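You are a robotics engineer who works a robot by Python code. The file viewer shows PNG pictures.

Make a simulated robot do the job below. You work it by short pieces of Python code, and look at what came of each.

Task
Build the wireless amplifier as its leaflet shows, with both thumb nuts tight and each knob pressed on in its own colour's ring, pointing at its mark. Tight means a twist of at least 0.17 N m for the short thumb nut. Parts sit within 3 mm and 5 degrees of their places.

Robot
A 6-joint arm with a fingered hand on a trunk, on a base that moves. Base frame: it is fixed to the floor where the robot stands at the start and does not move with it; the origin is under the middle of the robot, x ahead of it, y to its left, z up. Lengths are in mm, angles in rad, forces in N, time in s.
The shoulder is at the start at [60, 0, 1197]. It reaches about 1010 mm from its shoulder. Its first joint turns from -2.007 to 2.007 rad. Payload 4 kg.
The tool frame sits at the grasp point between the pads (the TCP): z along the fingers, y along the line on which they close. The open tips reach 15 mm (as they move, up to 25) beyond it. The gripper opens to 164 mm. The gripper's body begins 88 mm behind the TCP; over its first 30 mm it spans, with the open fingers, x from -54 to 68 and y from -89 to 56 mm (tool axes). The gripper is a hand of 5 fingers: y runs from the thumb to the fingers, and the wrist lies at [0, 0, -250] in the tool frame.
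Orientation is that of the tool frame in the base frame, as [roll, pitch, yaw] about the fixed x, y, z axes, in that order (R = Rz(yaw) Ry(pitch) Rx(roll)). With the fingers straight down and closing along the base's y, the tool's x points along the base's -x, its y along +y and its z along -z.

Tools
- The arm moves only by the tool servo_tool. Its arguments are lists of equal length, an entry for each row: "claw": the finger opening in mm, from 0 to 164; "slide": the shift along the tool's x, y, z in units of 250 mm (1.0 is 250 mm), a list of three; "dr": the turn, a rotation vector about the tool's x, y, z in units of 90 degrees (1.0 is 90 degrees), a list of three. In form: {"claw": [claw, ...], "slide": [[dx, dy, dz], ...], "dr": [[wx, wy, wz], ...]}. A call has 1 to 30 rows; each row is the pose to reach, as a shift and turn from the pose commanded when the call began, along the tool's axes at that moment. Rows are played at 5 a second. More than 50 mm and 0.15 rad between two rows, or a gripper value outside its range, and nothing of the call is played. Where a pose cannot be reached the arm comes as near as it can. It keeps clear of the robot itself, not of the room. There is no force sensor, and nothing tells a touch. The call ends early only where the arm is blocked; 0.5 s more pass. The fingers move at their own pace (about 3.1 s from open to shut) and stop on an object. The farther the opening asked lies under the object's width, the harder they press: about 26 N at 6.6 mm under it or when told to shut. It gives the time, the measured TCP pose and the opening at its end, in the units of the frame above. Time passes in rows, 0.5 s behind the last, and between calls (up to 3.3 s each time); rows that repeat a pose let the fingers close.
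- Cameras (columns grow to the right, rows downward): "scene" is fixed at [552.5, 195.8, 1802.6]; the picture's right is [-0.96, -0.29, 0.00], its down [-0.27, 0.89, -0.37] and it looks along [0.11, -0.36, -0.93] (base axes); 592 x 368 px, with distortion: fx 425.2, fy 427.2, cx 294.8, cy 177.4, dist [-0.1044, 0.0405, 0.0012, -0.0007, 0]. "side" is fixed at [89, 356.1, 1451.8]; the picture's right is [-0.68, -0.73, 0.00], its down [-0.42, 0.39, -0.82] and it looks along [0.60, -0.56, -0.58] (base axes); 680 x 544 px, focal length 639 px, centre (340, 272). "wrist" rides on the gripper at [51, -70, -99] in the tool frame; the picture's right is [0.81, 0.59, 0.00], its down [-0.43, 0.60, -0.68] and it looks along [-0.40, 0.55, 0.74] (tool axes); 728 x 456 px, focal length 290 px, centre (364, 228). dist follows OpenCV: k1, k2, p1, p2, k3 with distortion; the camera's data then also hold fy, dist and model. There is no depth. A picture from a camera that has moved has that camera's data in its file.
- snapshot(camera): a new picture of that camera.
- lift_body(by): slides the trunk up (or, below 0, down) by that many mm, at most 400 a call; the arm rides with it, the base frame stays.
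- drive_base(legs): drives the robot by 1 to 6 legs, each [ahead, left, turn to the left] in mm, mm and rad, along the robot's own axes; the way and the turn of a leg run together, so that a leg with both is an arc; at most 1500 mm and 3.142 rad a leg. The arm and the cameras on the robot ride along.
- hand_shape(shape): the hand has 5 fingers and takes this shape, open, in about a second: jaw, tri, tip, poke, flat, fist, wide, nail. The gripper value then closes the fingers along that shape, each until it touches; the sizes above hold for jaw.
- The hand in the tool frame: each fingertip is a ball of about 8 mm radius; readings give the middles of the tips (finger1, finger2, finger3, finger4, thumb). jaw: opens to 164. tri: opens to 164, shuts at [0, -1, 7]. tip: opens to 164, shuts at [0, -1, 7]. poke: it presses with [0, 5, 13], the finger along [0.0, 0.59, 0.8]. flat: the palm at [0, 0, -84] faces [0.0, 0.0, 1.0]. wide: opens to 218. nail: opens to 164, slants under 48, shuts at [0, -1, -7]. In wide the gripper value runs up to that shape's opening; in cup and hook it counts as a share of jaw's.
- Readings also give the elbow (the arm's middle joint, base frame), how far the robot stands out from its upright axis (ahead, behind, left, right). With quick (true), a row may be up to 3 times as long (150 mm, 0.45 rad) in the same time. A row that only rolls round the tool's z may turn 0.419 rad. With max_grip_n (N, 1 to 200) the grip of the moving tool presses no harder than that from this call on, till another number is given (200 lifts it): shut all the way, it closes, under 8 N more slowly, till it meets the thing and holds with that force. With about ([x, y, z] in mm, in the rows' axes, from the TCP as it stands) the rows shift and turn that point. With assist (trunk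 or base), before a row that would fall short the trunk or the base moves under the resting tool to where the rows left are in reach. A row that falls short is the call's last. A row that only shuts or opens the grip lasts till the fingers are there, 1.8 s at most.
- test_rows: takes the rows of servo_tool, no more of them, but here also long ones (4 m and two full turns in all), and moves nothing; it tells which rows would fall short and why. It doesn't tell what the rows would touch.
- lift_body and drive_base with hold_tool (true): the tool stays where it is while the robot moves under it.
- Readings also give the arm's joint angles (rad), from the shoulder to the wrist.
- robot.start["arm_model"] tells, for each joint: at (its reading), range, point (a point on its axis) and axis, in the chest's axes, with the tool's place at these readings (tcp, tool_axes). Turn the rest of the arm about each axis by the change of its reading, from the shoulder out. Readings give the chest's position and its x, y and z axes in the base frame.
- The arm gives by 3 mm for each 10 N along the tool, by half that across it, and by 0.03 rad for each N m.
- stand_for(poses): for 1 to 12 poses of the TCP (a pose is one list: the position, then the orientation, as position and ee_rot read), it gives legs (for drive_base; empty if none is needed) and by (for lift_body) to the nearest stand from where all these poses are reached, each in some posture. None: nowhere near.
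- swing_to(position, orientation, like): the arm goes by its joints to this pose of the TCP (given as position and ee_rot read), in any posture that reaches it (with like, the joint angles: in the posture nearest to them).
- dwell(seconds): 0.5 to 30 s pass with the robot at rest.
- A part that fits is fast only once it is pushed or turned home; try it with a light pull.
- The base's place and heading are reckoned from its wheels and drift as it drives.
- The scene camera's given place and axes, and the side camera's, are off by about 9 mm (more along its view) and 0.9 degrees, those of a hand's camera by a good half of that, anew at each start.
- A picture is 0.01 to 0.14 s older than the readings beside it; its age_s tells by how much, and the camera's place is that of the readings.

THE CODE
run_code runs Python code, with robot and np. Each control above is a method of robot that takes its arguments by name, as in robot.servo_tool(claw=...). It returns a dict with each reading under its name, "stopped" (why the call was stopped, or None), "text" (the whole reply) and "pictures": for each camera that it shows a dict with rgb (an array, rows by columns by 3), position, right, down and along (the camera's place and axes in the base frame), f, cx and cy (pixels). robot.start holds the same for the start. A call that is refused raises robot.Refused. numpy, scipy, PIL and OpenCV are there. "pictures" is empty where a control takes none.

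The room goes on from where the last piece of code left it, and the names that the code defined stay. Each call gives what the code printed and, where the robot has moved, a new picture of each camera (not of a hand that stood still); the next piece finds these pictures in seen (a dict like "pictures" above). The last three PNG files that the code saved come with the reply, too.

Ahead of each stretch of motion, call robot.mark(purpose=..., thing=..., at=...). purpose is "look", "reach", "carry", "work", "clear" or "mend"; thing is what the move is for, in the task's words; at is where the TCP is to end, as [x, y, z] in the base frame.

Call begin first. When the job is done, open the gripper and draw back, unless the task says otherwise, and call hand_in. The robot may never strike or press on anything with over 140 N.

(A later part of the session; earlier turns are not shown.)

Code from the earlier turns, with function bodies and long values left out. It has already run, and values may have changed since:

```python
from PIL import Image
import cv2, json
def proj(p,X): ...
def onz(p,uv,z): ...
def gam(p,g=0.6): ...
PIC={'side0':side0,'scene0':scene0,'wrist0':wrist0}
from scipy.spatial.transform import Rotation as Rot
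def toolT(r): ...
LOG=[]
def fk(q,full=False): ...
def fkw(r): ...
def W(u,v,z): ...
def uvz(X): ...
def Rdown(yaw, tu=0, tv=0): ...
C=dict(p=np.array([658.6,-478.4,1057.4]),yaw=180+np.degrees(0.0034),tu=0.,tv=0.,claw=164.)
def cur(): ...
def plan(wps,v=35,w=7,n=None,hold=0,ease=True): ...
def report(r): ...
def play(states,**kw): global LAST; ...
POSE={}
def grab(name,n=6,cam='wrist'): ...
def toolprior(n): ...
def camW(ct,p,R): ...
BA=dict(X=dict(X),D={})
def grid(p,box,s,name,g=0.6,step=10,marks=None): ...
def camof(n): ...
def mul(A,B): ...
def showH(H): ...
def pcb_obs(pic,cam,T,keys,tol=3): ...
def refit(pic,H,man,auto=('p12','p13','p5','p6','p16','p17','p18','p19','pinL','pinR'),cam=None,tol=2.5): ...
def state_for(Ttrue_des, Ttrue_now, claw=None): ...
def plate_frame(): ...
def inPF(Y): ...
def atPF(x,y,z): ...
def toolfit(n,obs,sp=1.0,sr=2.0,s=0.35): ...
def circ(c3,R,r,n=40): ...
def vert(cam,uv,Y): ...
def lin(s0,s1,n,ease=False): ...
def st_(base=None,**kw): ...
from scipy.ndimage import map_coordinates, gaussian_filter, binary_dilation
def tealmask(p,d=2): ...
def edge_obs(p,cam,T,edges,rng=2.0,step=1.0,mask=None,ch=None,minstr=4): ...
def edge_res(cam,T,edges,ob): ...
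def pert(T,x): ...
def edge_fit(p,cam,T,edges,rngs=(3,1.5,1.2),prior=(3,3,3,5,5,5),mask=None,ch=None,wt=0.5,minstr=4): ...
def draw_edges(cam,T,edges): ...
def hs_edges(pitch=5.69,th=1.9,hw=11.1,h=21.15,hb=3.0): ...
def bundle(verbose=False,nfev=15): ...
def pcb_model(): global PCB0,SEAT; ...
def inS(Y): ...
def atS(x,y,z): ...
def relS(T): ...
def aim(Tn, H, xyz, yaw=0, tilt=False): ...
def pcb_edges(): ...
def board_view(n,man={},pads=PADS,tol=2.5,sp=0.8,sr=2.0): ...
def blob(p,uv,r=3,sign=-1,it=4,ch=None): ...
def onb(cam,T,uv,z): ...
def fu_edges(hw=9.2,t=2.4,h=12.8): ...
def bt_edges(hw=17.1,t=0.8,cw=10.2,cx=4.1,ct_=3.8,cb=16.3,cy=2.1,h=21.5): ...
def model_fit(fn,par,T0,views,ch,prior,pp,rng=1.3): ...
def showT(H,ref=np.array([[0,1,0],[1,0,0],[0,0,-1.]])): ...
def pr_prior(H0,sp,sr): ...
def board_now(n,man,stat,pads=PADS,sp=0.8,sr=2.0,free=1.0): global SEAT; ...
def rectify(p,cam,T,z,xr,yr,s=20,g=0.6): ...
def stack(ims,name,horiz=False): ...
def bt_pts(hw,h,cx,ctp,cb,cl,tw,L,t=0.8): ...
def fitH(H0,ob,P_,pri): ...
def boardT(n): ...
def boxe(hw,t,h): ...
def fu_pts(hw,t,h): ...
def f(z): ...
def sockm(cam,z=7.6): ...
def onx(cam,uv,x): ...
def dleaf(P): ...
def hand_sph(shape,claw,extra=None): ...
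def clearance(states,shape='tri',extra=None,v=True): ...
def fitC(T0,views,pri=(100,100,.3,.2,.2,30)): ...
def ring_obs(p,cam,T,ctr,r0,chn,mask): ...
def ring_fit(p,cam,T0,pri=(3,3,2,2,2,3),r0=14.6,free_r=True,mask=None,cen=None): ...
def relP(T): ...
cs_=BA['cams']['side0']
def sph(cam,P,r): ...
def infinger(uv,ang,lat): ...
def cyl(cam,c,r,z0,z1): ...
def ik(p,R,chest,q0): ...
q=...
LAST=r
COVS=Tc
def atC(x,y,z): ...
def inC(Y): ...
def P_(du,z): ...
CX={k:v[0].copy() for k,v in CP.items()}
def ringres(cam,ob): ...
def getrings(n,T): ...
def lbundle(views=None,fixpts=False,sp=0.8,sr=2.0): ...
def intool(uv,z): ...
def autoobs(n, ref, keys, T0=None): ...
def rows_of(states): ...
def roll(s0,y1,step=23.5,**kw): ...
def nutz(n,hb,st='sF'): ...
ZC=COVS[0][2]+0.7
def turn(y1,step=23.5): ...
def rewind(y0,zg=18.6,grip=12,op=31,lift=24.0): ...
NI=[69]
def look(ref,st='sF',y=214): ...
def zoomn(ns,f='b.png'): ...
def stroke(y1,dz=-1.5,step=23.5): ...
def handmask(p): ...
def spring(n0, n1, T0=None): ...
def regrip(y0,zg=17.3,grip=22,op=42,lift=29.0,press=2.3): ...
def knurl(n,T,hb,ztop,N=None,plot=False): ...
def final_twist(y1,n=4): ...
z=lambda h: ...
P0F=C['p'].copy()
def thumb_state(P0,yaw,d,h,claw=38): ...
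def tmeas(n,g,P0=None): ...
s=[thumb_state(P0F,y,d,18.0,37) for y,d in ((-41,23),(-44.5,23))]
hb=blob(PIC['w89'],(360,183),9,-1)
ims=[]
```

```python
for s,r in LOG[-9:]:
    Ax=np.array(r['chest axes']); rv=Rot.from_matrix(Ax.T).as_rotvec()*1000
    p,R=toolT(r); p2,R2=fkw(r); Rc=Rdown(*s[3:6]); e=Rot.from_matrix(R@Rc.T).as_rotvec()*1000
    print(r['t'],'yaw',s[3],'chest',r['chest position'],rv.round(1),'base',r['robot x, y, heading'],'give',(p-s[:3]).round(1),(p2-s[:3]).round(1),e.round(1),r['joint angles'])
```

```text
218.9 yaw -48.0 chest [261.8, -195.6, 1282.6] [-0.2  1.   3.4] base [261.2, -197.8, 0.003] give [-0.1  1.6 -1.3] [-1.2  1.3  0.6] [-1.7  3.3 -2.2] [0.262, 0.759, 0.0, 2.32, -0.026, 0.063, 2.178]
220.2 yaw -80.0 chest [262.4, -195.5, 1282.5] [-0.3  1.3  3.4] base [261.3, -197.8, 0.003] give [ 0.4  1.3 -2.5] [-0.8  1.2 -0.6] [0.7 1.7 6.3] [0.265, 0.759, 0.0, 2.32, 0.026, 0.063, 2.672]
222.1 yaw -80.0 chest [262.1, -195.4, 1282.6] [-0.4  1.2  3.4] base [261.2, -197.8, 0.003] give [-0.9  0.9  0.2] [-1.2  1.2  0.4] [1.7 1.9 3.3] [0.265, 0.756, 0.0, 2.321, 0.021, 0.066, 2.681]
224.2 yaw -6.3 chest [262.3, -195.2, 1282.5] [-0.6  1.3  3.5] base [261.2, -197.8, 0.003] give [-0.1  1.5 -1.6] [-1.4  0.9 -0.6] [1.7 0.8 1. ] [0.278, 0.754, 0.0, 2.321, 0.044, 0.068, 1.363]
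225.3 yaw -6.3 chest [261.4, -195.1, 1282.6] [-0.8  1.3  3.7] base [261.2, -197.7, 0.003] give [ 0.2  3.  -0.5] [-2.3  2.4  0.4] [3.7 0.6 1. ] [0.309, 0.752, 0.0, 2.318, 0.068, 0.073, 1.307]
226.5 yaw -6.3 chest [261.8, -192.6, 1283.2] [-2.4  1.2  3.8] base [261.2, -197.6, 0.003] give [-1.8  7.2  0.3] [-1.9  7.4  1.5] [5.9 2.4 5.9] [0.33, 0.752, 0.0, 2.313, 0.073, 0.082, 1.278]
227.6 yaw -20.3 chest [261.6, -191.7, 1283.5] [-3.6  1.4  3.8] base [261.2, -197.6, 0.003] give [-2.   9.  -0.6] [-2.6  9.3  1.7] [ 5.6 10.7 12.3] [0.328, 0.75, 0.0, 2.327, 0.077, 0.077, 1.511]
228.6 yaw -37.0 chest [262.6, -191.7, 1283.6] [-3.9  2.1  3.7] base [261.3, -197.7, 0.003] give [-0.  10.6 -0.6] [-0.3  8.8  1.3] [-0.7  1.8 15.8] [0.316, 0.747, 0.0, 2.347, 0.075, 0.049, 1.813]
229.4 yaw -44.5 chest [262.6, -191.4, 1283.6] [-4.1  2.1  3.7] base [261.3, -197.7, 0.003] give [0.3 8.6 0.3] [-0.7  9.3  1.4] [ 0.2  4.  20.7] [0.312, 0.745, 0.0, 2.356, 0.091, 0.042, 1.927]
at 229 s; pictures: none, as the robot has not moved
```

```python
def tforce(n,hb,ref,P0=None,off=(0.1,1.2)):
    cmd=POSE[n]['cmd']; r=POSE[n]['r']; h=cmd[2]-ZC; P0=P0F if P0 is None else P0; R=Rdown(cmd[3])
    c=intool(hb,h-13.7)[:2]; c0=(R.T@(P0-cmd[:3]))[:2]; g=R@np.r_[c0-c,0]-(W(off[0],off[1],0)-W(0,0,0))
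    rv=Rot.from_matrix(np.array(r['chest axes']).T).as_rotvec()-ref; g=g-np.cross(rv,[0,0,cmd[2]])
    F=(R.T@g)[:2]/0.15; nn=np.array(r['fingertips'][4][:2])-c; nn/=np.linalg.norm(nn); t=np.array([nn[1],-nn[0]])
    e=Rot.from_matrix(toolT(r)[1]@R.T).as_rotvec()[2]*1000
    print(n,'F tool',F.round(1),'Fn %.1f Ft %.1f torque %.3f'%(F@nn,F@t,F@t*.0123),'lag %.1f'%np.degrees(np.arctan2(-nn[0],-nn[1])),'yaw err %.1f'%e)
REF=np.array([-0.45,1.25,3.45])/1000
for n,g in (('w85',(352.9,191.66)),('w86',(346.76,181.69)),('w87',(355.12,181.26)),('w88',(357.89,184.42)),('w89',(359.75,181.59))): tforce(n,g,REF)
d=Rdown(C['yaw'])@np.array([0.942,-0.336,0])*2.2
s=[st_(d=d*0.5),st_(d=d)]
robot.mark(purpose='work',thing='thumb nut',at=s[-1][:3].tolist())
play(s); grab('w90',n=10); NI[0]=91
hb=blob(PIC['w90'],(358,183),9,-1); hb=tmeas('w90',hb); tforce('w90',hb,REF)
ims=[]
for n in ('w89','w90'):
    grid(PIC[n],(315,135,405,215),8,'b.png',g=0.6); ims.append(Image.open('b.png').copy())
stack(ims,'b.png',True)
```

```text
w85 F tool [-0.4 -4.1] Fn 4.1 Ft 0.3 torque 0.004 lag 0.8 yaw err 1.0
w86 F tool [ -5.8 -25. ] Fn 25.2 Ft 4.6 torque 0.057 lag 2.7 yaw err 5.9
w87 F tool [-19.3 -31.9] Fn 35.4 Ft 11.5 torque 0.142 lag 13.1 yaw err 12.3
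w88 F tool [-14.7 -31.1] Fn 33.8 Ft 6.6 torque 0.081 lag 14.2 yaw err 15.8
w89 F tool [-20.7 -27.6] Fn 32.9 Ft 10.2 torque 0.126 lag 19.6 yaw err 20.7
t230.1 stop=None cmd uvz [ 583.72 -385.16  862.98] yaw -44.5 read-cmd [ 0.17  9.44 -0.08] [-1.9  4.6 23.7] fk-cmd [-1.04 10.34  1.07] [-1.7  3.  25. ] w 39.4
   q [0.311, 0.747, 0.0, 2.353, 0.045, 0.044, 1.97] chest [262.3, -191.2, 1283.7] tips [[24.6, -7.4, 5.7], [15.2, 21.4, 7.0], [-15.3, 21.4, 7.2], [-25.1, -8.0, 6.1], [0.0, -31.1, 7.1]]
w90 (359.03, 183.23) nut in tool [  4.92 -14.79] cmd [ -2.07 -22.26] give [-7.   -7.47] read give [-7.39 -5.88] thumb-nut [ -4.92 -16.31] dist 17.0
w90 n 203 amp 0.057 phase 2.0 r 12.40
w90 F tool [-28.7 -26. ] Fn 33.2 Ft 19.9 torque 0.245 lag 16.8 yaw err 23.7
at 230 s; pictures: scene, wrist, side, b.png
```

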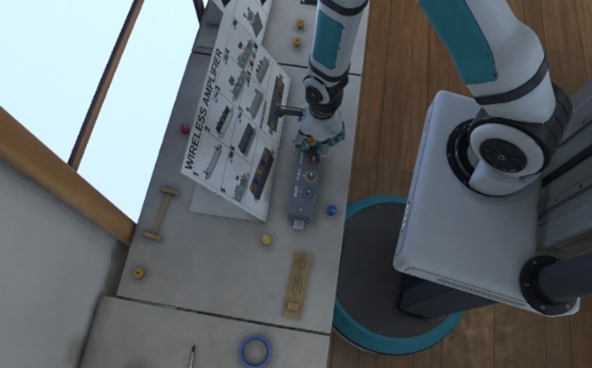

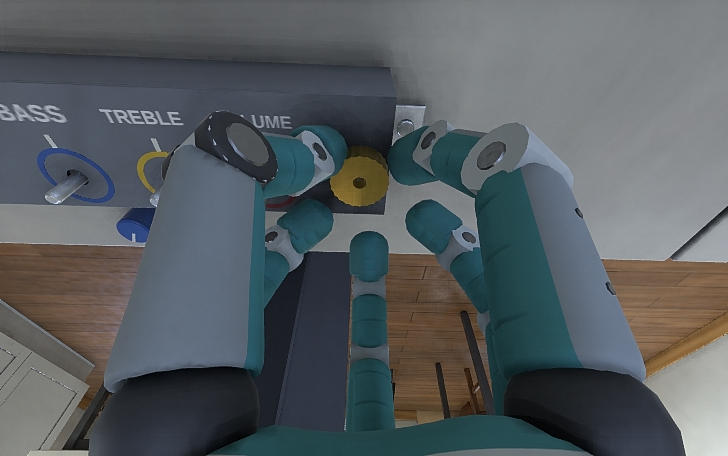

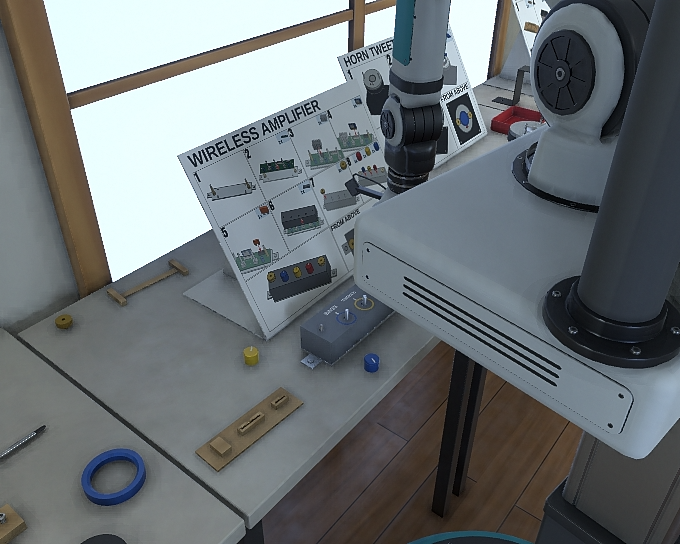

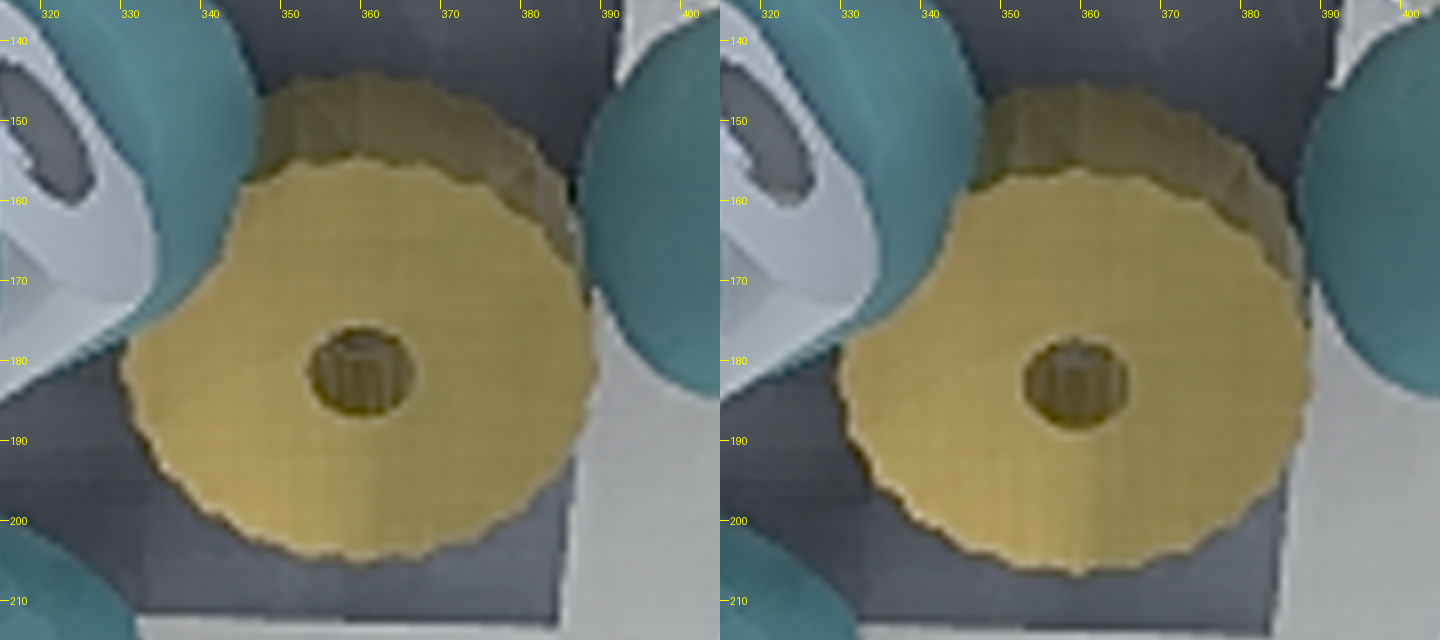

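```python
def unwrap(n,hb,zt=13.8):
    p=PIC[n]; cam=camW(BA['ct'],*toolprior(n)); c=onz(cam,hb,COVS[0][2]+zt); rgb=p['rgb'].astype(float)
    A=np.radians(np.arange(-180,180,0.25)); rr=np.arange(10.5,14.5,0.06); out=[]
    D=np.stack([np.cos(A),np.sin(A),0*A],1)@COVS[1].T
    for r in rr:
        uv=proj(cam,c+r*D)-0.5; out.append(np.stack([map_coordinates(rgb[...,k],[uv[:,1],uv[:,0]],order=3,mode='nearest') for k in range(3)],1)) if False else out.append(cv2.remap(rgb.astype(np.float32),uv[None,:,0].astype(np.float32),uv[None,:,1].astype(np.float32),cv2.INTER_CUBIC)[0])
    for z in np.arange(0,9,0.2):
        uv=proj(cam,c+12.3*D-[0,0,z])-0.5; out.append(cv2.remap(rgb.astype(np.float32),uv[None,:,0].astype(np.float32),uv[None,:,1].astype(np.float32),cv2.INTER_CUBIC)[0])
    im=np.clip(np.array(out)*1.6-20,0,255); im[:3,::60]=[255,0,0]; im[-3:,::60]=[255,0,0]; return im
HB={'w83':(370.8,213.59),'w85':(352.9,191.66),'w86':(346.76,181.69),'w87':(355.12,181.26),'w88':(357.89,184.42),'w89':(359.75,181.59),'w90':(359.03,183.23)}
Image.fromarray(np.vstack([unwrap(n,h) for n,h in HB.items()]).astype(np.uint8)).save('a.png')
```

```text
at 230 s; pictures: a.png
```

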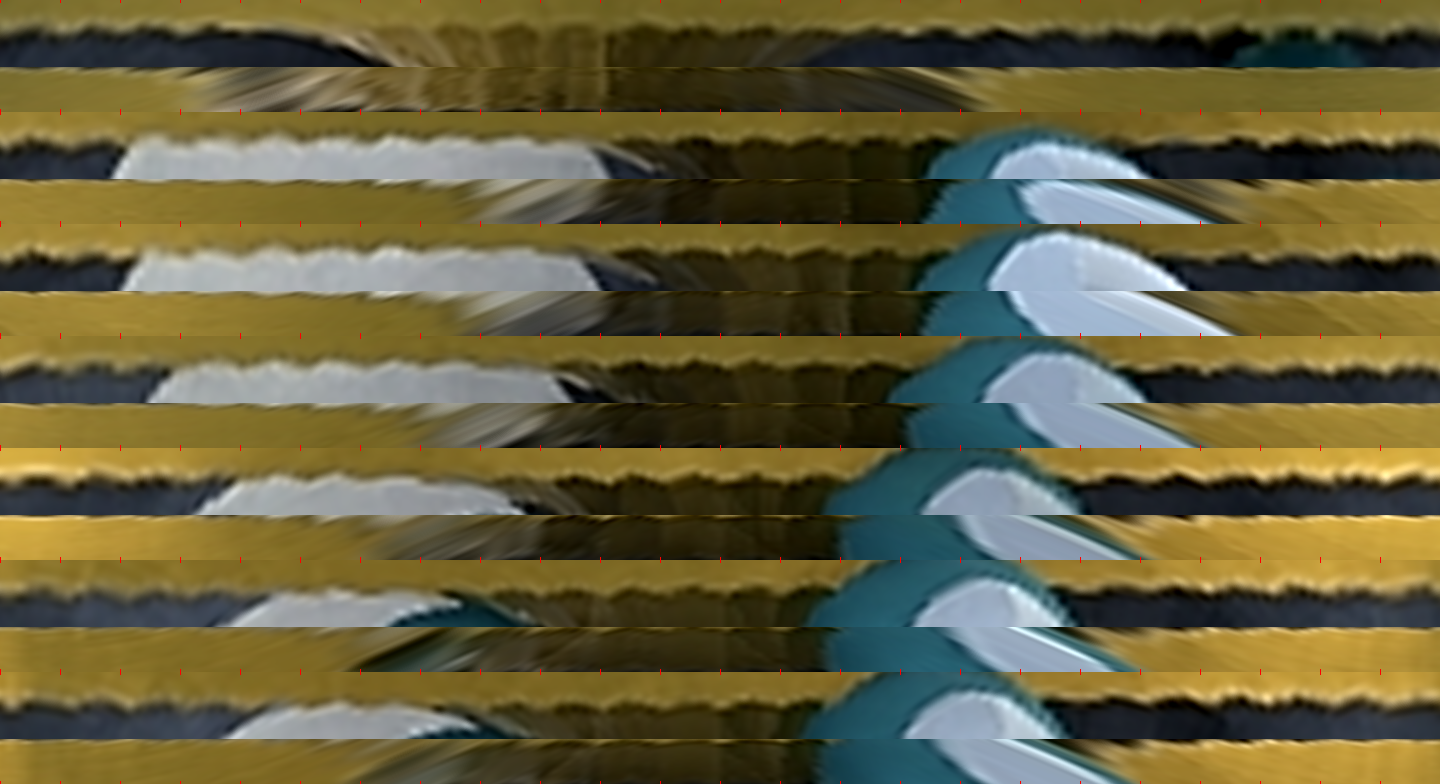

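```python
d=Rdown(C['yaw'])@np.array([0.957,-0.289,0])*1.5
s=[st_(d=d)]
robot.mark(purpose='work',thing='thumb nut',at=s[-1][:3].tolist())
play(s); grab('w91',n=10); NI[0]=92
hb=blob(PIC['w91'],(358,184),9,-1); hb=tmeas('w91',hb); tforce('w91',hb,REF); HB['w91']=hb
Image.fromarray(np.vstack([unwrap(n,HB[n]) for n in ('w89','w90','w91')]).astype(np.uint8)).save('a.png')
```

```text
t230.5 stop=None cmd uvz [ 584.94 -386.04  862.98] yaw -44.5 read-cmd [-0.49 11.45 -1.38] [-1.9  4.6 23.7] fk-cmd [ 0.25 12.12 -0.37] [-1.4  3.7 26. ] w 39.4
   q [0.311, 0.749, 0.0, 2.349, 0.045, 0.047, 1.969] chest [263.6, -189.6, 1282.6] tips [[24.6, -7.4, 5.7], [15.2, 21.4, 7.0], [-15.3, 21.4, 7.2], [-25.1, -8.0, 6.1], [0.0, -31.1, 7.1]]
w91 (358.92, 184.66) nut in tool [  4.46 -14.25] cmd [ -3.51 -21.83] give [-7.97 -7.58] read give [-9.38 -6.58] thumb-nut [ -4.46 -16.85] dist 17.4
w91 n 203 amp 0.041 phase 1.7 r 12.34
w91 F tool [-33.7 -26.9] Fn 34.7 Ft 25.7 torque 0.316 lag 14.8 yaw err 23.7
at 231 s; pictures: scene, wrist, side, a.png
```

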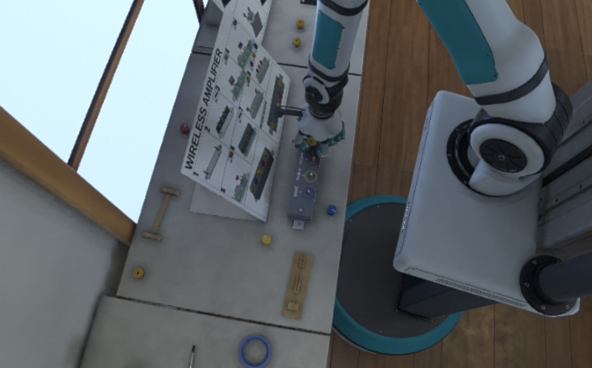

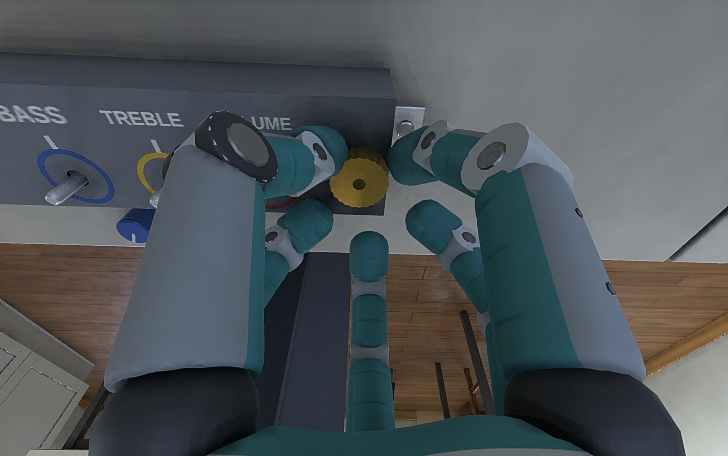

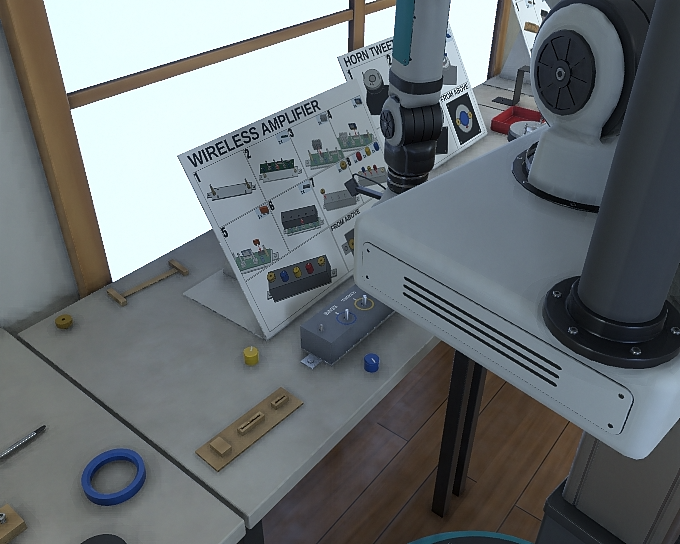

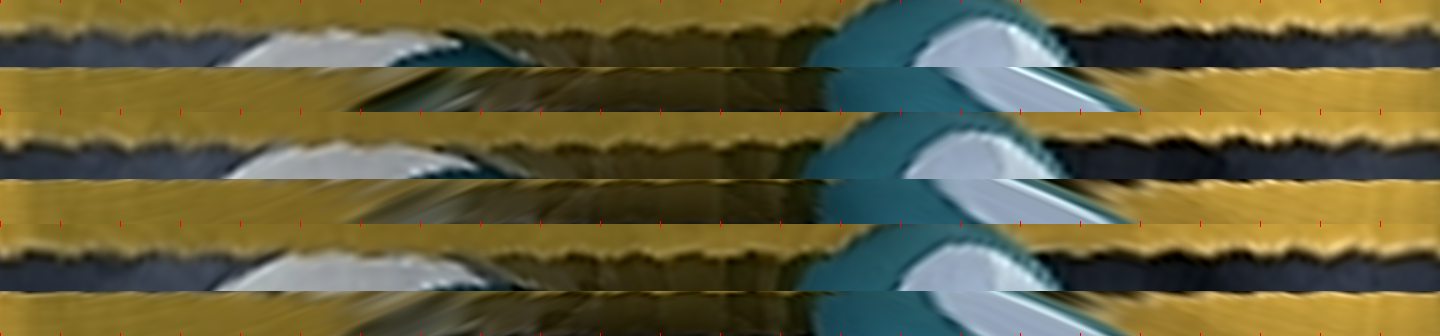

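```python
print([k for k in PIC if k[0]!='w']); print(BA.keys())
ps=grab('s91',n=10,cam='side'); pc=grab('c91',n=10,cam='scene')
for k in ('s91','c91'):
    try: print(k,proj(camof(k),np.array([W(945.5,15,812.5),W(530,-213,816),W(675,-115,816),W(937,-373,816)])))
    except Exception as e: print(k,repr(e))
```

```text
['side0', 'scene0', 'side2', 'side5', 'side6', 'scene6', 'side7', 'side8', 'side12', 'side13', 'side14', 'side16', 'scene44', 'side44', 'side46', 'scene46', 'side47', 'side48', 'side51', 'side52', 'side53', 'side55', 'side56']
dict_keys(['X', 'D', 'ct', 'cams', 'T'])
s91 [[-273.51 -486.2 ]
 [ 317.5   153.73]
 [ 154.83    6.16]
 [ 379.   -449.04]]
c91 [[-263.24 -149.71]
 [ 308.22  205.04]
 [ 163.65  132.53]
 [ 234.56 -372.73]]
at 231 s; pictures: none, as the robot has not moved
```

```python
csc=BA['cams']['scene0']
ITEMS={'nutB':(945.5,15,812.5,12.3),'blue':(530,-213,816,10),'yellow':(675,-115,816,10),'red':(937,-373,816,10)}
def crop(p,cam,P,r,z0,half=22,s=8,g=0.7,f='tmp.png'):
    uv=proj(cam,P); x0,y0=int(uv[0])-half,int(uv[1])-half
    grid(p,(x0,y0,x0+2*half,y0+2*half),s,f,g=g,marks=[m[::1] for m in cyl(cam,P,r,z0,P[2])] if r else None); return Image.open(f).copy()
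rows=[]
for p,cam in ((PIC['s91'],cs_),(PIC['c91'],csc)):
    ims=[crop(p,cam,W(*v[:3]),v[3],799.5) for k,v in ITEMS.items()]
    rows.append(np.hstack([np.array(i) for i in ims]))
Image.fromarray(np.vstack(rows)).save('a.png')
# which wrist views show these
for k,v in ITEMS.items():
    L=[]
    for n in POSE:
        if POSE[n].get('cam','wrist')!='wrist' or n not in PIC: continue
        try: cam=camof(n)
        except Exception: continue
        P=W(*v[:3]); d=(P-cam['position'])@cam['along']; uv=proj(cam,P)
        if d>0 and 10<uv[0]<718 and 10<uv[1]<300 and d<330: L.append((n,int(d),int(uv[0]),int(uv[1])))
    print(k,L)
```

```text
nutB [('w2', 326, 711, 237), ('w3', 289, 469, 220), ('w10', 133, 615, 14), ('w48', 246, 158, 294), ('w48b', 246, 158, 294)]
blue [('w2', 188, 307, 16), ('w23', 234, 154, 238), ('w24', 192, 105, 293), ('w25', 193, 106, 293), ('w36', 184, 157, 233), ('w37', 164, 132, 264), ('w78', 200, 136, 236), ('w80', 260, 244, 285), ('w81', 211, 157, 255), ('w87', 147, 17, 116), ('w88', 180, 89, 198), ('w89', 193, 118, 222), ('w90', 193, 117, 222), ('w91', 193, 117, 224)]
yellow [('w2', 228, 526, 110), ('w3', 191, 122, 58), ('w11', 167, 688, 70), ('w15', 269, 229, 247), ('w18', 220, 527, 235), ('w19', 197, 544, 266), ('w20', 189, 555, 276), ('w21', 187, 557, 281), ('w22', 189, 554, 273), ('w23', 270, 361, 280), ('w36', 225, 406, 289), ('w51', 168, 678, 75), ('w56', 158, 697, 75), ('w65', 247, 91, 289), ('w76', 262, 119, 297), ('w82', 214, 25, 257), ('w83', 215, 26, 257)]
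red [('w4', 267, 201, 263)]
at 231 s; pictures: tmp.png, a.png
```

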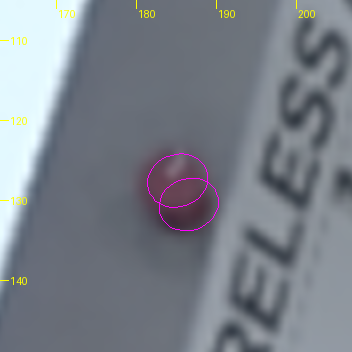

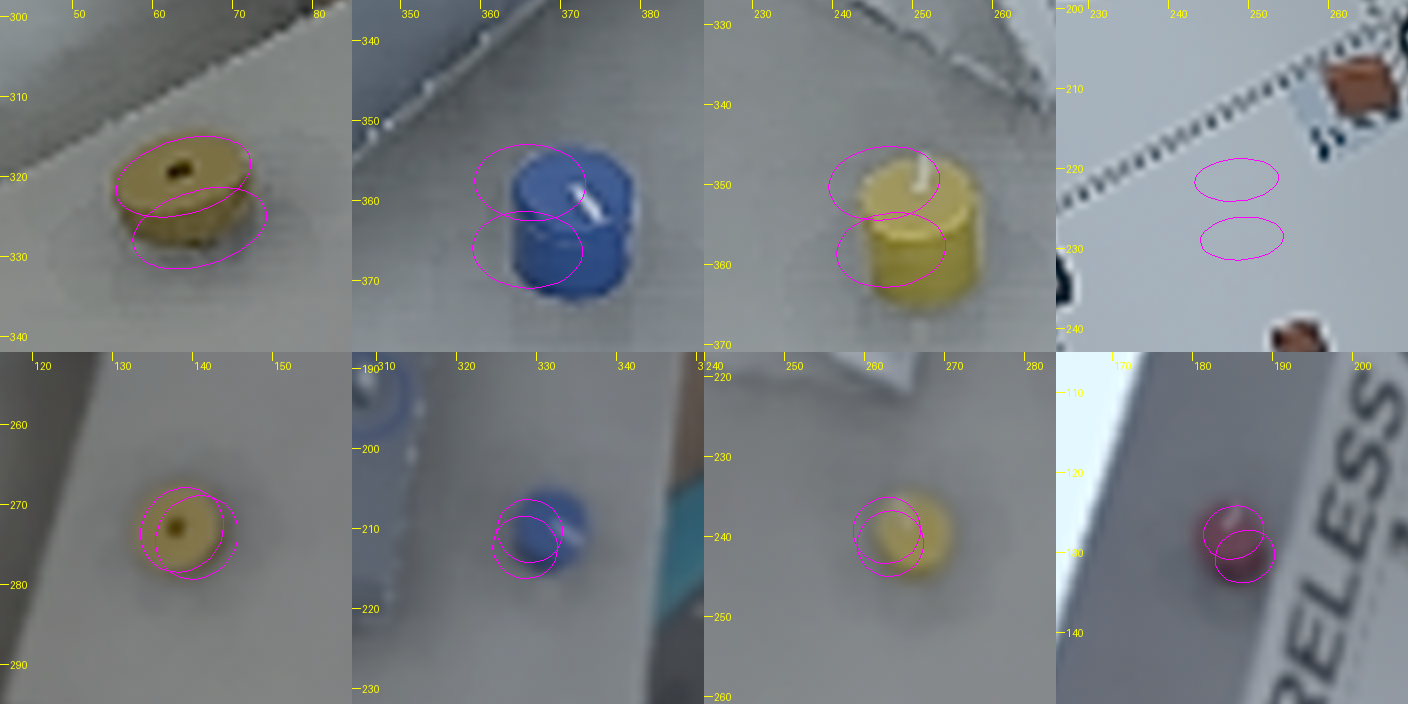

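```python
def fing(claw):
    R=claw/2+8; S=[]
    for ang in (-18,54,126,198,-90):
        u=np.array([np.cos(np.radians(ang)),np.sin(np.radians(ang)),0]); K=[u*R+[0,0,7.5],u*(R+16.5)+[0,0,-7.5],u*(R+31)+[0,0,-37]]
        for a,b in zip(K[:-1],K[1:]):
            for t in np.linspace(0,1,7): S.append(a*(1-t)+b*t)
    return np.array(S)
def dcyl(P,c,r,ztop):
    dr=np.linalg.norm(P[:,:2]-c[:2],axis=1)-r; dz=P[:,2]-ztop
    return np.where((dr>0)&(dz>0),np.hypot(dr,dz),np.maximum(dr,dz))
def fclear(s,obs):
    P=s[:3]+fing(s[6])@Rdown(*s[3:6]).T
    return {k:round(float(dcyl(P,*o).min()-9.7),1) for k,o in obs.items()}
OB={'sh3':(atC(CX['sh3']),3,atC(CX['sh3'])[2]),'nut':(atC(CX['sF']),12.3,COVS[0][2]+13.7)}
R=Rdown(C['yaw'])
rel=[st_(d=R@np.array([-7,-9,0]),claw=37),st_(d=R@np.array([-6,-14,-3]),claw=40,yaw=-41),st_(d=R@np.array([-6,-16,-13]),claw=40,yaw=-35)]
for s in [cur()]+rel: print(fclear(s,OB))
sv=dict(C); 
C['p']=rel[-1][:3]+[0,0,40]; C['yaw']=rel[-1][3]; C['claw']=40
NB=W(945.8,15,0)
wps=[dict(p=W(598,-215,912),yaw=5,claw=38),dict(p=W(660,-60,905),yaw=42,claw=36),dict(p=W(810,0,890),yaw=78,claw=34),dict(p=W(945.8,15,858),yaw=105,claw=34)]
pl=plan(wps,v=42,w=8); print(len(pl),clearance(pl,'jaw'))
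C.update(sv)
q=ik(W(945.8,15,817),Rdown(105),np.array(LAST['chest position'])+[0,0,40],[-0.5,1.3,1.0,0,0.8,0.2]); print(q); print(fk([q[0],q[1],0,q[2],q[3],q[4],q[5]])[0]+np.array(LAST['chest position'])+[0,0,40],W(945.8,15,817))
```

```text
Traceback (most recent call last):
  File "code184", line 14, in <module>
    OB={'sh3':(atC(CX['sh3']),3,atC(CX['sh3'])[2]),'nut':(atC(CX['sF']),12.3,COVS[0][2]+13.7)}
               ~~~^^^^^^^^^^^
TypeError: atC() missing 2 required positional arguments: 'y' and 'z'
at 231 s; pictures: none, as the robot has not moved
```

```python
OB={'sh3':(atC(*CX['sh3']),3,atC(*CX['sh3'])[2]),'nut':(atC(*CX['sF']),12.3,COVS[0][2]+13.7)}
R=Rdown(C['yaw'])
rel=[st_(d=R@np.array([-7,-9,0]),claw=37),st_(d=R@np.array([-6,-14,-3]),claw=40,yaw=-41),st_(d=R@np.array([-6,-16,-13]),claw=40,yaw=-35)]
for s in [cur()]+rel: print(fclear(s,OB))
sv=dict(C); 
C['p']=rel[-1][:3]+[0,0,40]; C['yaw']=rel[-1][3]; C['claw']=40
wps=[dict(p=W(598,-215,912),yaw=5,claw=38),dict(p=W(660,-60,905),yaw=42,claw=36),dict(p=W(810,0,890),yaw=78,claw=34),dict(p=W(945.8,15,858),yaw=105,claw=34)]
pl=plan(wps,v=42,w=8); print(len(pl),clearance(pl,'jaw'))
C.update(sv)
q=ik(W(945.8,15,817),Rdown(105),np.array(LAST['chest position'])+[0,0,40],[-0.5,1.3,1.0,0,0.8,0.2]); print(q); print(fk([q[0],q[1],0,q[2],q[3],q[4],q[5]])[0]+np.array(LAST['chest position'])+[0,0,40],W(945.8,15,817))
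```

```text
{'sh3': 15.5, 'nut': -12.2}
{'sh3': 6.7, 'nut': -8.3}
{'sh3': 5.0, 'nut': -1.8}
{'sh3': 11.0, 'nut': 5.0}
(592,-361,915|-32|82) (590,-342,915|-27|84) (589,-312,914|-19|87) (590,-281,914|-11|91) (593,-250,913|-3|90) (597,-219,912|3|85) (603,-186,911|11|79) (614,-149,909|19|72) (629,-114,908|27|63) (645,-82,906|35|63) (661,-57,904|42|69) (684,-39,902|50|74) (716,-24,899|58|67) (752,-13,896|66|69) (790,-4,892|73|83) (826,3,887|81|91) (864,9,879|89|99) (904,13,869|97|112) (931,14,861|102|128) (945,14,857|105|139)
20 63.10875770871914
[-0.5   1.58  0.64  0.    0.92  0.24]
[936.66 146.21 819.66] [934.51 146.48 817.  ]
at 231 s; pictures: none, as the robot has not moved
```

```python
robot.mark(purpose='clear',thing='thumb nut',at=(rel[-1][:3]+[0,0,40]).tolist())
play(rel)
r=robot.lift_body(by=40); C['p']=C['p']+[0,0,40]; LAST=r; report(r)
grab('w92'); 
pl=plan(wps,v=42,w=8)
robot.mark(purpose='reach',thing='second thumb nut',at=pl[-1][:3].tolist())
play(pl); grab('w93',n=8); NI[0]=94
Image.fromarray(gam(PIC['w92'],0.8)).save('a.png')
cam=camof('w93'); P=W(945.8,15,812.5); crop(PIC['w93'],cam,P,12.3,803.5,half=45,s=8,f='b.png')
```

```text
t232.2 stop=None cmd uvz [ 593.98 -371.54  875.98] yaw -35.0 read-cmd [-0.79  3.09  0.62] [-5.2 -1.2 -0.1] fk-cmd [-1.75  0.76  1.84] [-2.6 -0.6 -0.2] w 39.4
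   q [0.274, 0.703, 0.0, 2.358, -0.021, 0.079, 1.932] chest [261.8, -196.3, 1283.5] tips [[26.9, -8.0, 6.6], [16.3, 21.3, 6.2], [-15.5, 22.9, 7.0], [-26.9, -7.9, 7.2], [-0.5, -28.8, 6.8]]
t233.2 stop=None cmd uvz [ 593.98 -371.54  915.98] yaw -35.0 read-cmd [-0.62  2.16  0.12] [-5.2 -1.2 -0.1] fk-cmd [-0.54  1.57 -0.5 ] [-2.3 -0.6 -1.2] w 39.4
   q [0.274, 0.703, 0.0, 2.358, -0.017, 0.079, 1.929] chest [262.9, -195.4, 1321.2] tips [[26.9, -8.0, 6.6], [16.3, 21.3, 6.2], [-15.5, 22.9, 7.0], [-26.9, -7.9, 7.2], [-0.5, -28.8, 6.8]]
t237.8 stop=None cmd uvz [945.8  15.  858. ] yaw 105.0 read-cmd [-1.82  2.9  -0.9 ] [-1.8 -1.1 -1.6] fk-cmd [-2.99  3.51  0.61] [-2.5  1.8 -3.5] w 35.1
   q [-0.508, 1.456, 0.0, 0.766, 0.0, 0.92, 0.253] chest [262.2, -192.1, 1322.3] tips [[23.4, -7.9, 5.5], [15.4, 20.2, 7.0], [-14.4, 20.8, 6.4], [-24.5, -7.4, 6.7], [0.3, -25.8, 5.7]]
at 238 s; pictures: scene, wrist, side, a.png, b.png
```

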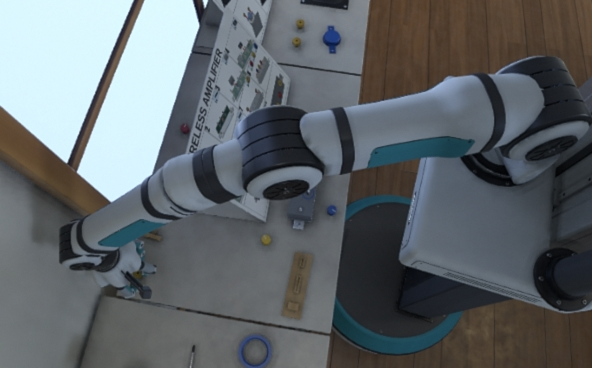

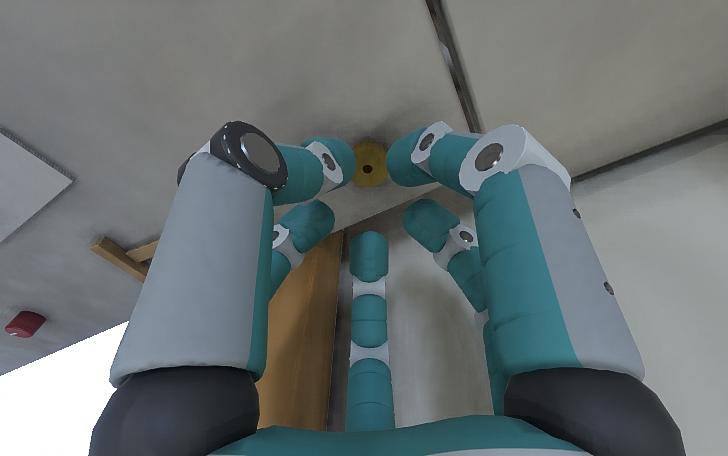

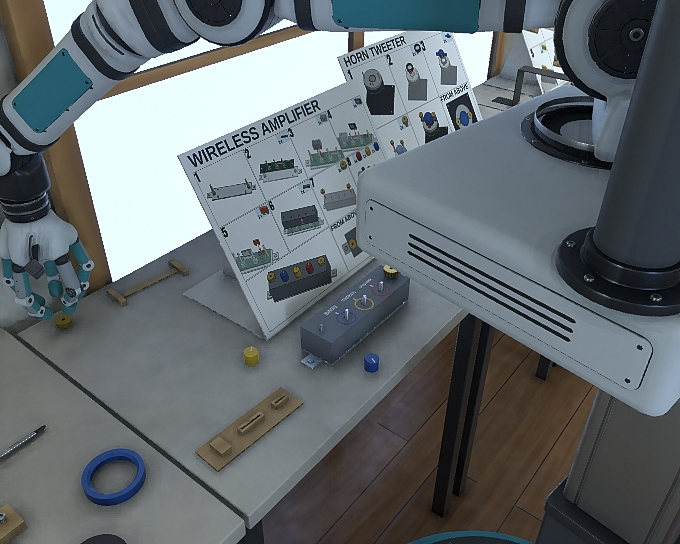

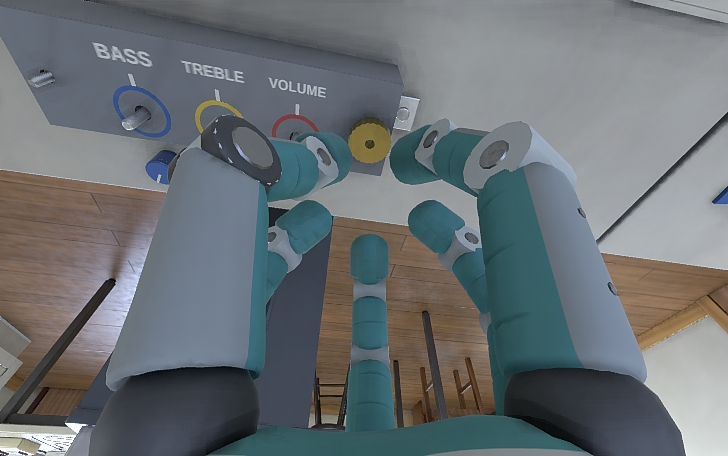

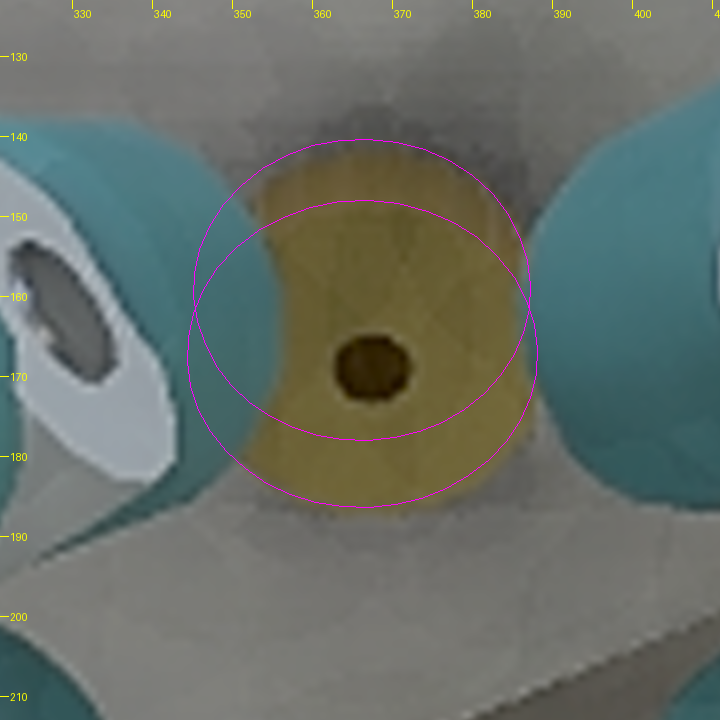

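```python
hb=blob(PIC['w93'],(367.5,169),6,-1); hb=blob(PIC['w93'],hb,6,-1); print(hb)
Tp=toolprior('w93'); print(uvz(Tp[0]),uvz(Tp[0]-C['p']))
for z in (44.5,45.5,46.5): 
    c=intool(hb,z); print(z,c,uvz(Rdown(105)@c))
print(uvz(onz(camof('w93'),hb,812.5)))
# side camera: nut hole
hs=blob(PIC['s91'],(63.5,319.3),2.5,-1); print(hs,uvz(onz(cs_,hs,812.5)))
hs=blob(PIC['c91'],(137.8,273),2.0,-1); print(hs,uvz(onz(csc,hs,812.5)))
grid(PIC['w93'],(0,280,80,350),10,'b.png',g=0.6)
```

```text
(367.52, 169.11)
[944.27  17.61 857.85] [-1.53  2.61 -0.15]
44.5 [-2.16  1.71 44.5 ] [  1.96  -1.94 -44.5 ]
45.5 [-2.51  2.21 45.5 ] [  2.5   -2.22 -45.5 ]
46.5 [-2.85  2.7  46.5 ] [  3.03  -2.5  -46.5 ]
[946.63  15.34 812.5 ]
(63.51, 319.32) [947.65  14.47 812.5 ]
(138.01, 272.95) [947.45  14.74 812.5 ]
at 238 s; pictures: b.png
```

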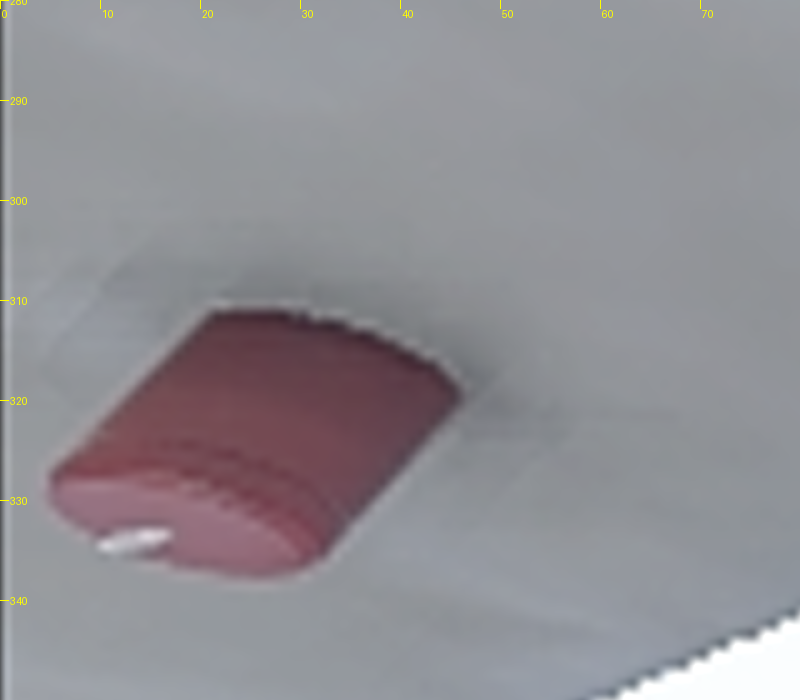

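```python
pg=W(948.4,12.7,817.8)
pl=plan([dict(p=W(948.4,12.7,832),claw=33),dict(p=pg,claw=30)],v=14)+[st_(p=pg,claw=10)]
robot.mark(purpose='reach',thing='second thumb nut',at=pg.tolist())
play(pl,max_grip_n=12); grab('w94'); NI[0]=95
hb=blob(PIC['w94'],(369.8,213),8,-1); hb=blob(PIC['w94'],hb,7.5,-1); print(hb,intool(hb,2.5),intool(hb,4))
zoomn(['w94','w83'])
```

```text
t240.8 stop=None cmd uvz [948.4  12.7 817.8] yaw 105.0 read-cmd [ 0.08  2.75 -0.9 ] [-1.8 -1.1 -1.6] fk-cmd [-2.5   3.96  0.22] [-1.6  0.1 -4.5] w 28.2
   q [-0.504, 1.593, 0.0, 0.606, 0.0, 0.941, 0.25] chest [262.3, -192.0, 1322.3] tips [[16.9, -6.2, 4.0], [9.4, 13.6, 3.9], [-9.8, 13.8, 4.1], [-18.3, -5.3, 4.3], [-0.4, -17.9, 5.4]]
(367.94, 213.63) [-0.76 -0.42  2.5 ] [-1.48  0.6   4.  ]
at 241 s; pictures: scene, wrist, side, b.png
```

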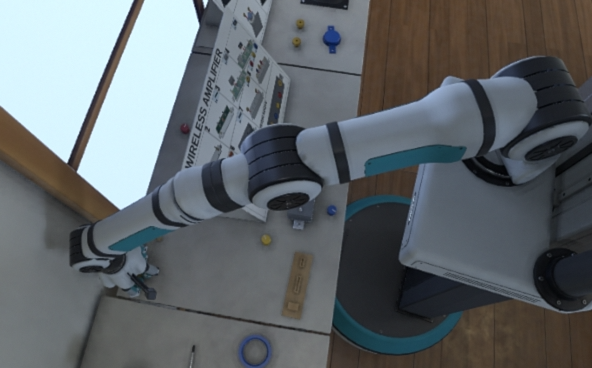

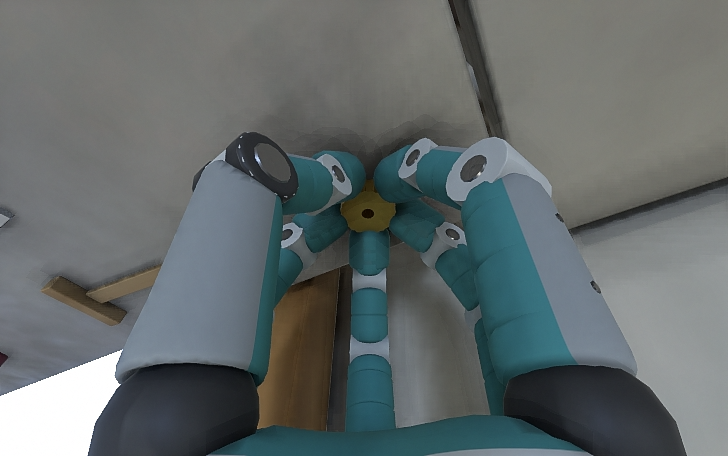

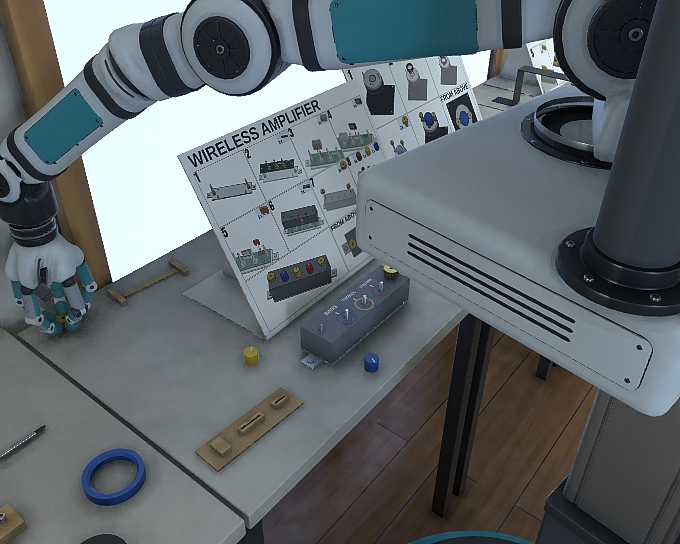

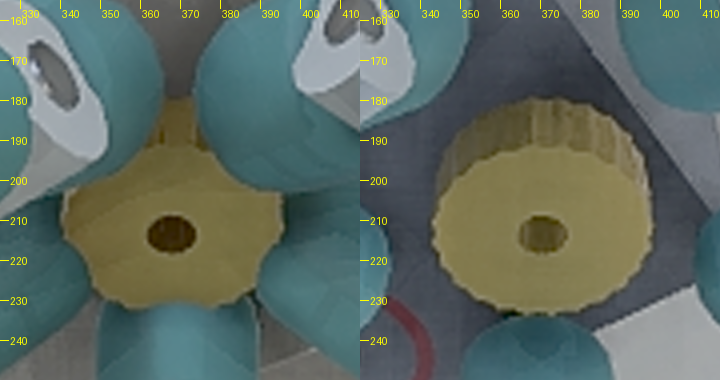

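```python
SN=atC(*CX['sN']); print(uvz(SN),uvz(atC(*CX['sF'])),uvz(P0F))
Y0=268
pN=SN.copy(); pN[2]=ZC+30; pN-=W(0.0,1.0,0)-W(0,0,0)
wps=[dict(p=W(946,12.5,836),yaw=108),dict(p=W(830,3,872),yaw=140),dict(p=W(680,-40,892),yaw=190),dict(p=W(612,-150,892),yaw=240),dict(p=pN+[0,0,5],yaw=Y0-4),dict(p=pN,yaw=Y0)]
pl=plan(wps,v=38,w=8); m=clearance(pl,'jaw'); print(len(pl),m)
OBN={'sh1':(atC(*CX['sh1']),3,atC(*CX['sh1'])[2])}
print(min(fclear(s,OBN)['sh1'] for s in pl))
if m>25:
    robot.mark(purpose='carry',thing='second thumb nut',at=pN.tolist())
    play(pl); grab('w95',n=8); grab('s95',n=8,cam='side'); NI[0]=96
    cam=camof('w95'); grid(PIC['w95'],(0,0,728,330),2,'a.png',step=50,marks=[proj(cam,atC(*v)) for v in CX.values()])
```

```text
[ 598.09 -193.31  853.71] [ 600.22 -369.58  853.93] [ 600.12 -369.97  861.38]
(947,12,831|106|143) (939,12,843|111|138) (915,10,855|119|123) (881,8,863|127|108) (847,5,869|135|98) (819,1,873|143|92) (792,-3,878|150|84) (766,-8,882|158|76) (740,-14,886|166|72) (716,-21,889|174|71) (696,-29,891|182|70) (680,-39,891|189|68) (666,-52,892|197|65) (653,-69,892|205|63) (642,-87,892|213|62) (631,-106,892|221|63) (622,-125,892|228|66) (614,-143,892|236|69) (608,-160,891|244|70) (602,-179,888|252|71) (598,-192,882|260|70) (598,-194,878|265|67) (598,-194,874|268|65)
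23 62.98128184731584
18.2
t245.9 stop=None cmd uvz [ 598.09 -194.31  874.98] yaw 268.0 read-cmd [-0.27  1.74  1.82] [-0.9  2.6 -2.3] fk-cmd [-1.15  0.69  1.87] [-1.7  4.1 -2.5] w 28.1
   q [-0.279, 0.829, 0.0, 2.351, -0.024, -0.035, -2.798] chest [262.6, -194.6, 1322.7] tips [[16.9, -6.2, 4.0], [10.1, 13.4, 4.5], [-9.8, 13.8, 4.1], [-16.2, -6.2, 3.5], [-0.4, -17.9, 5.4]]
at 246 s; pictures: scene, wrist, side, a.png
```

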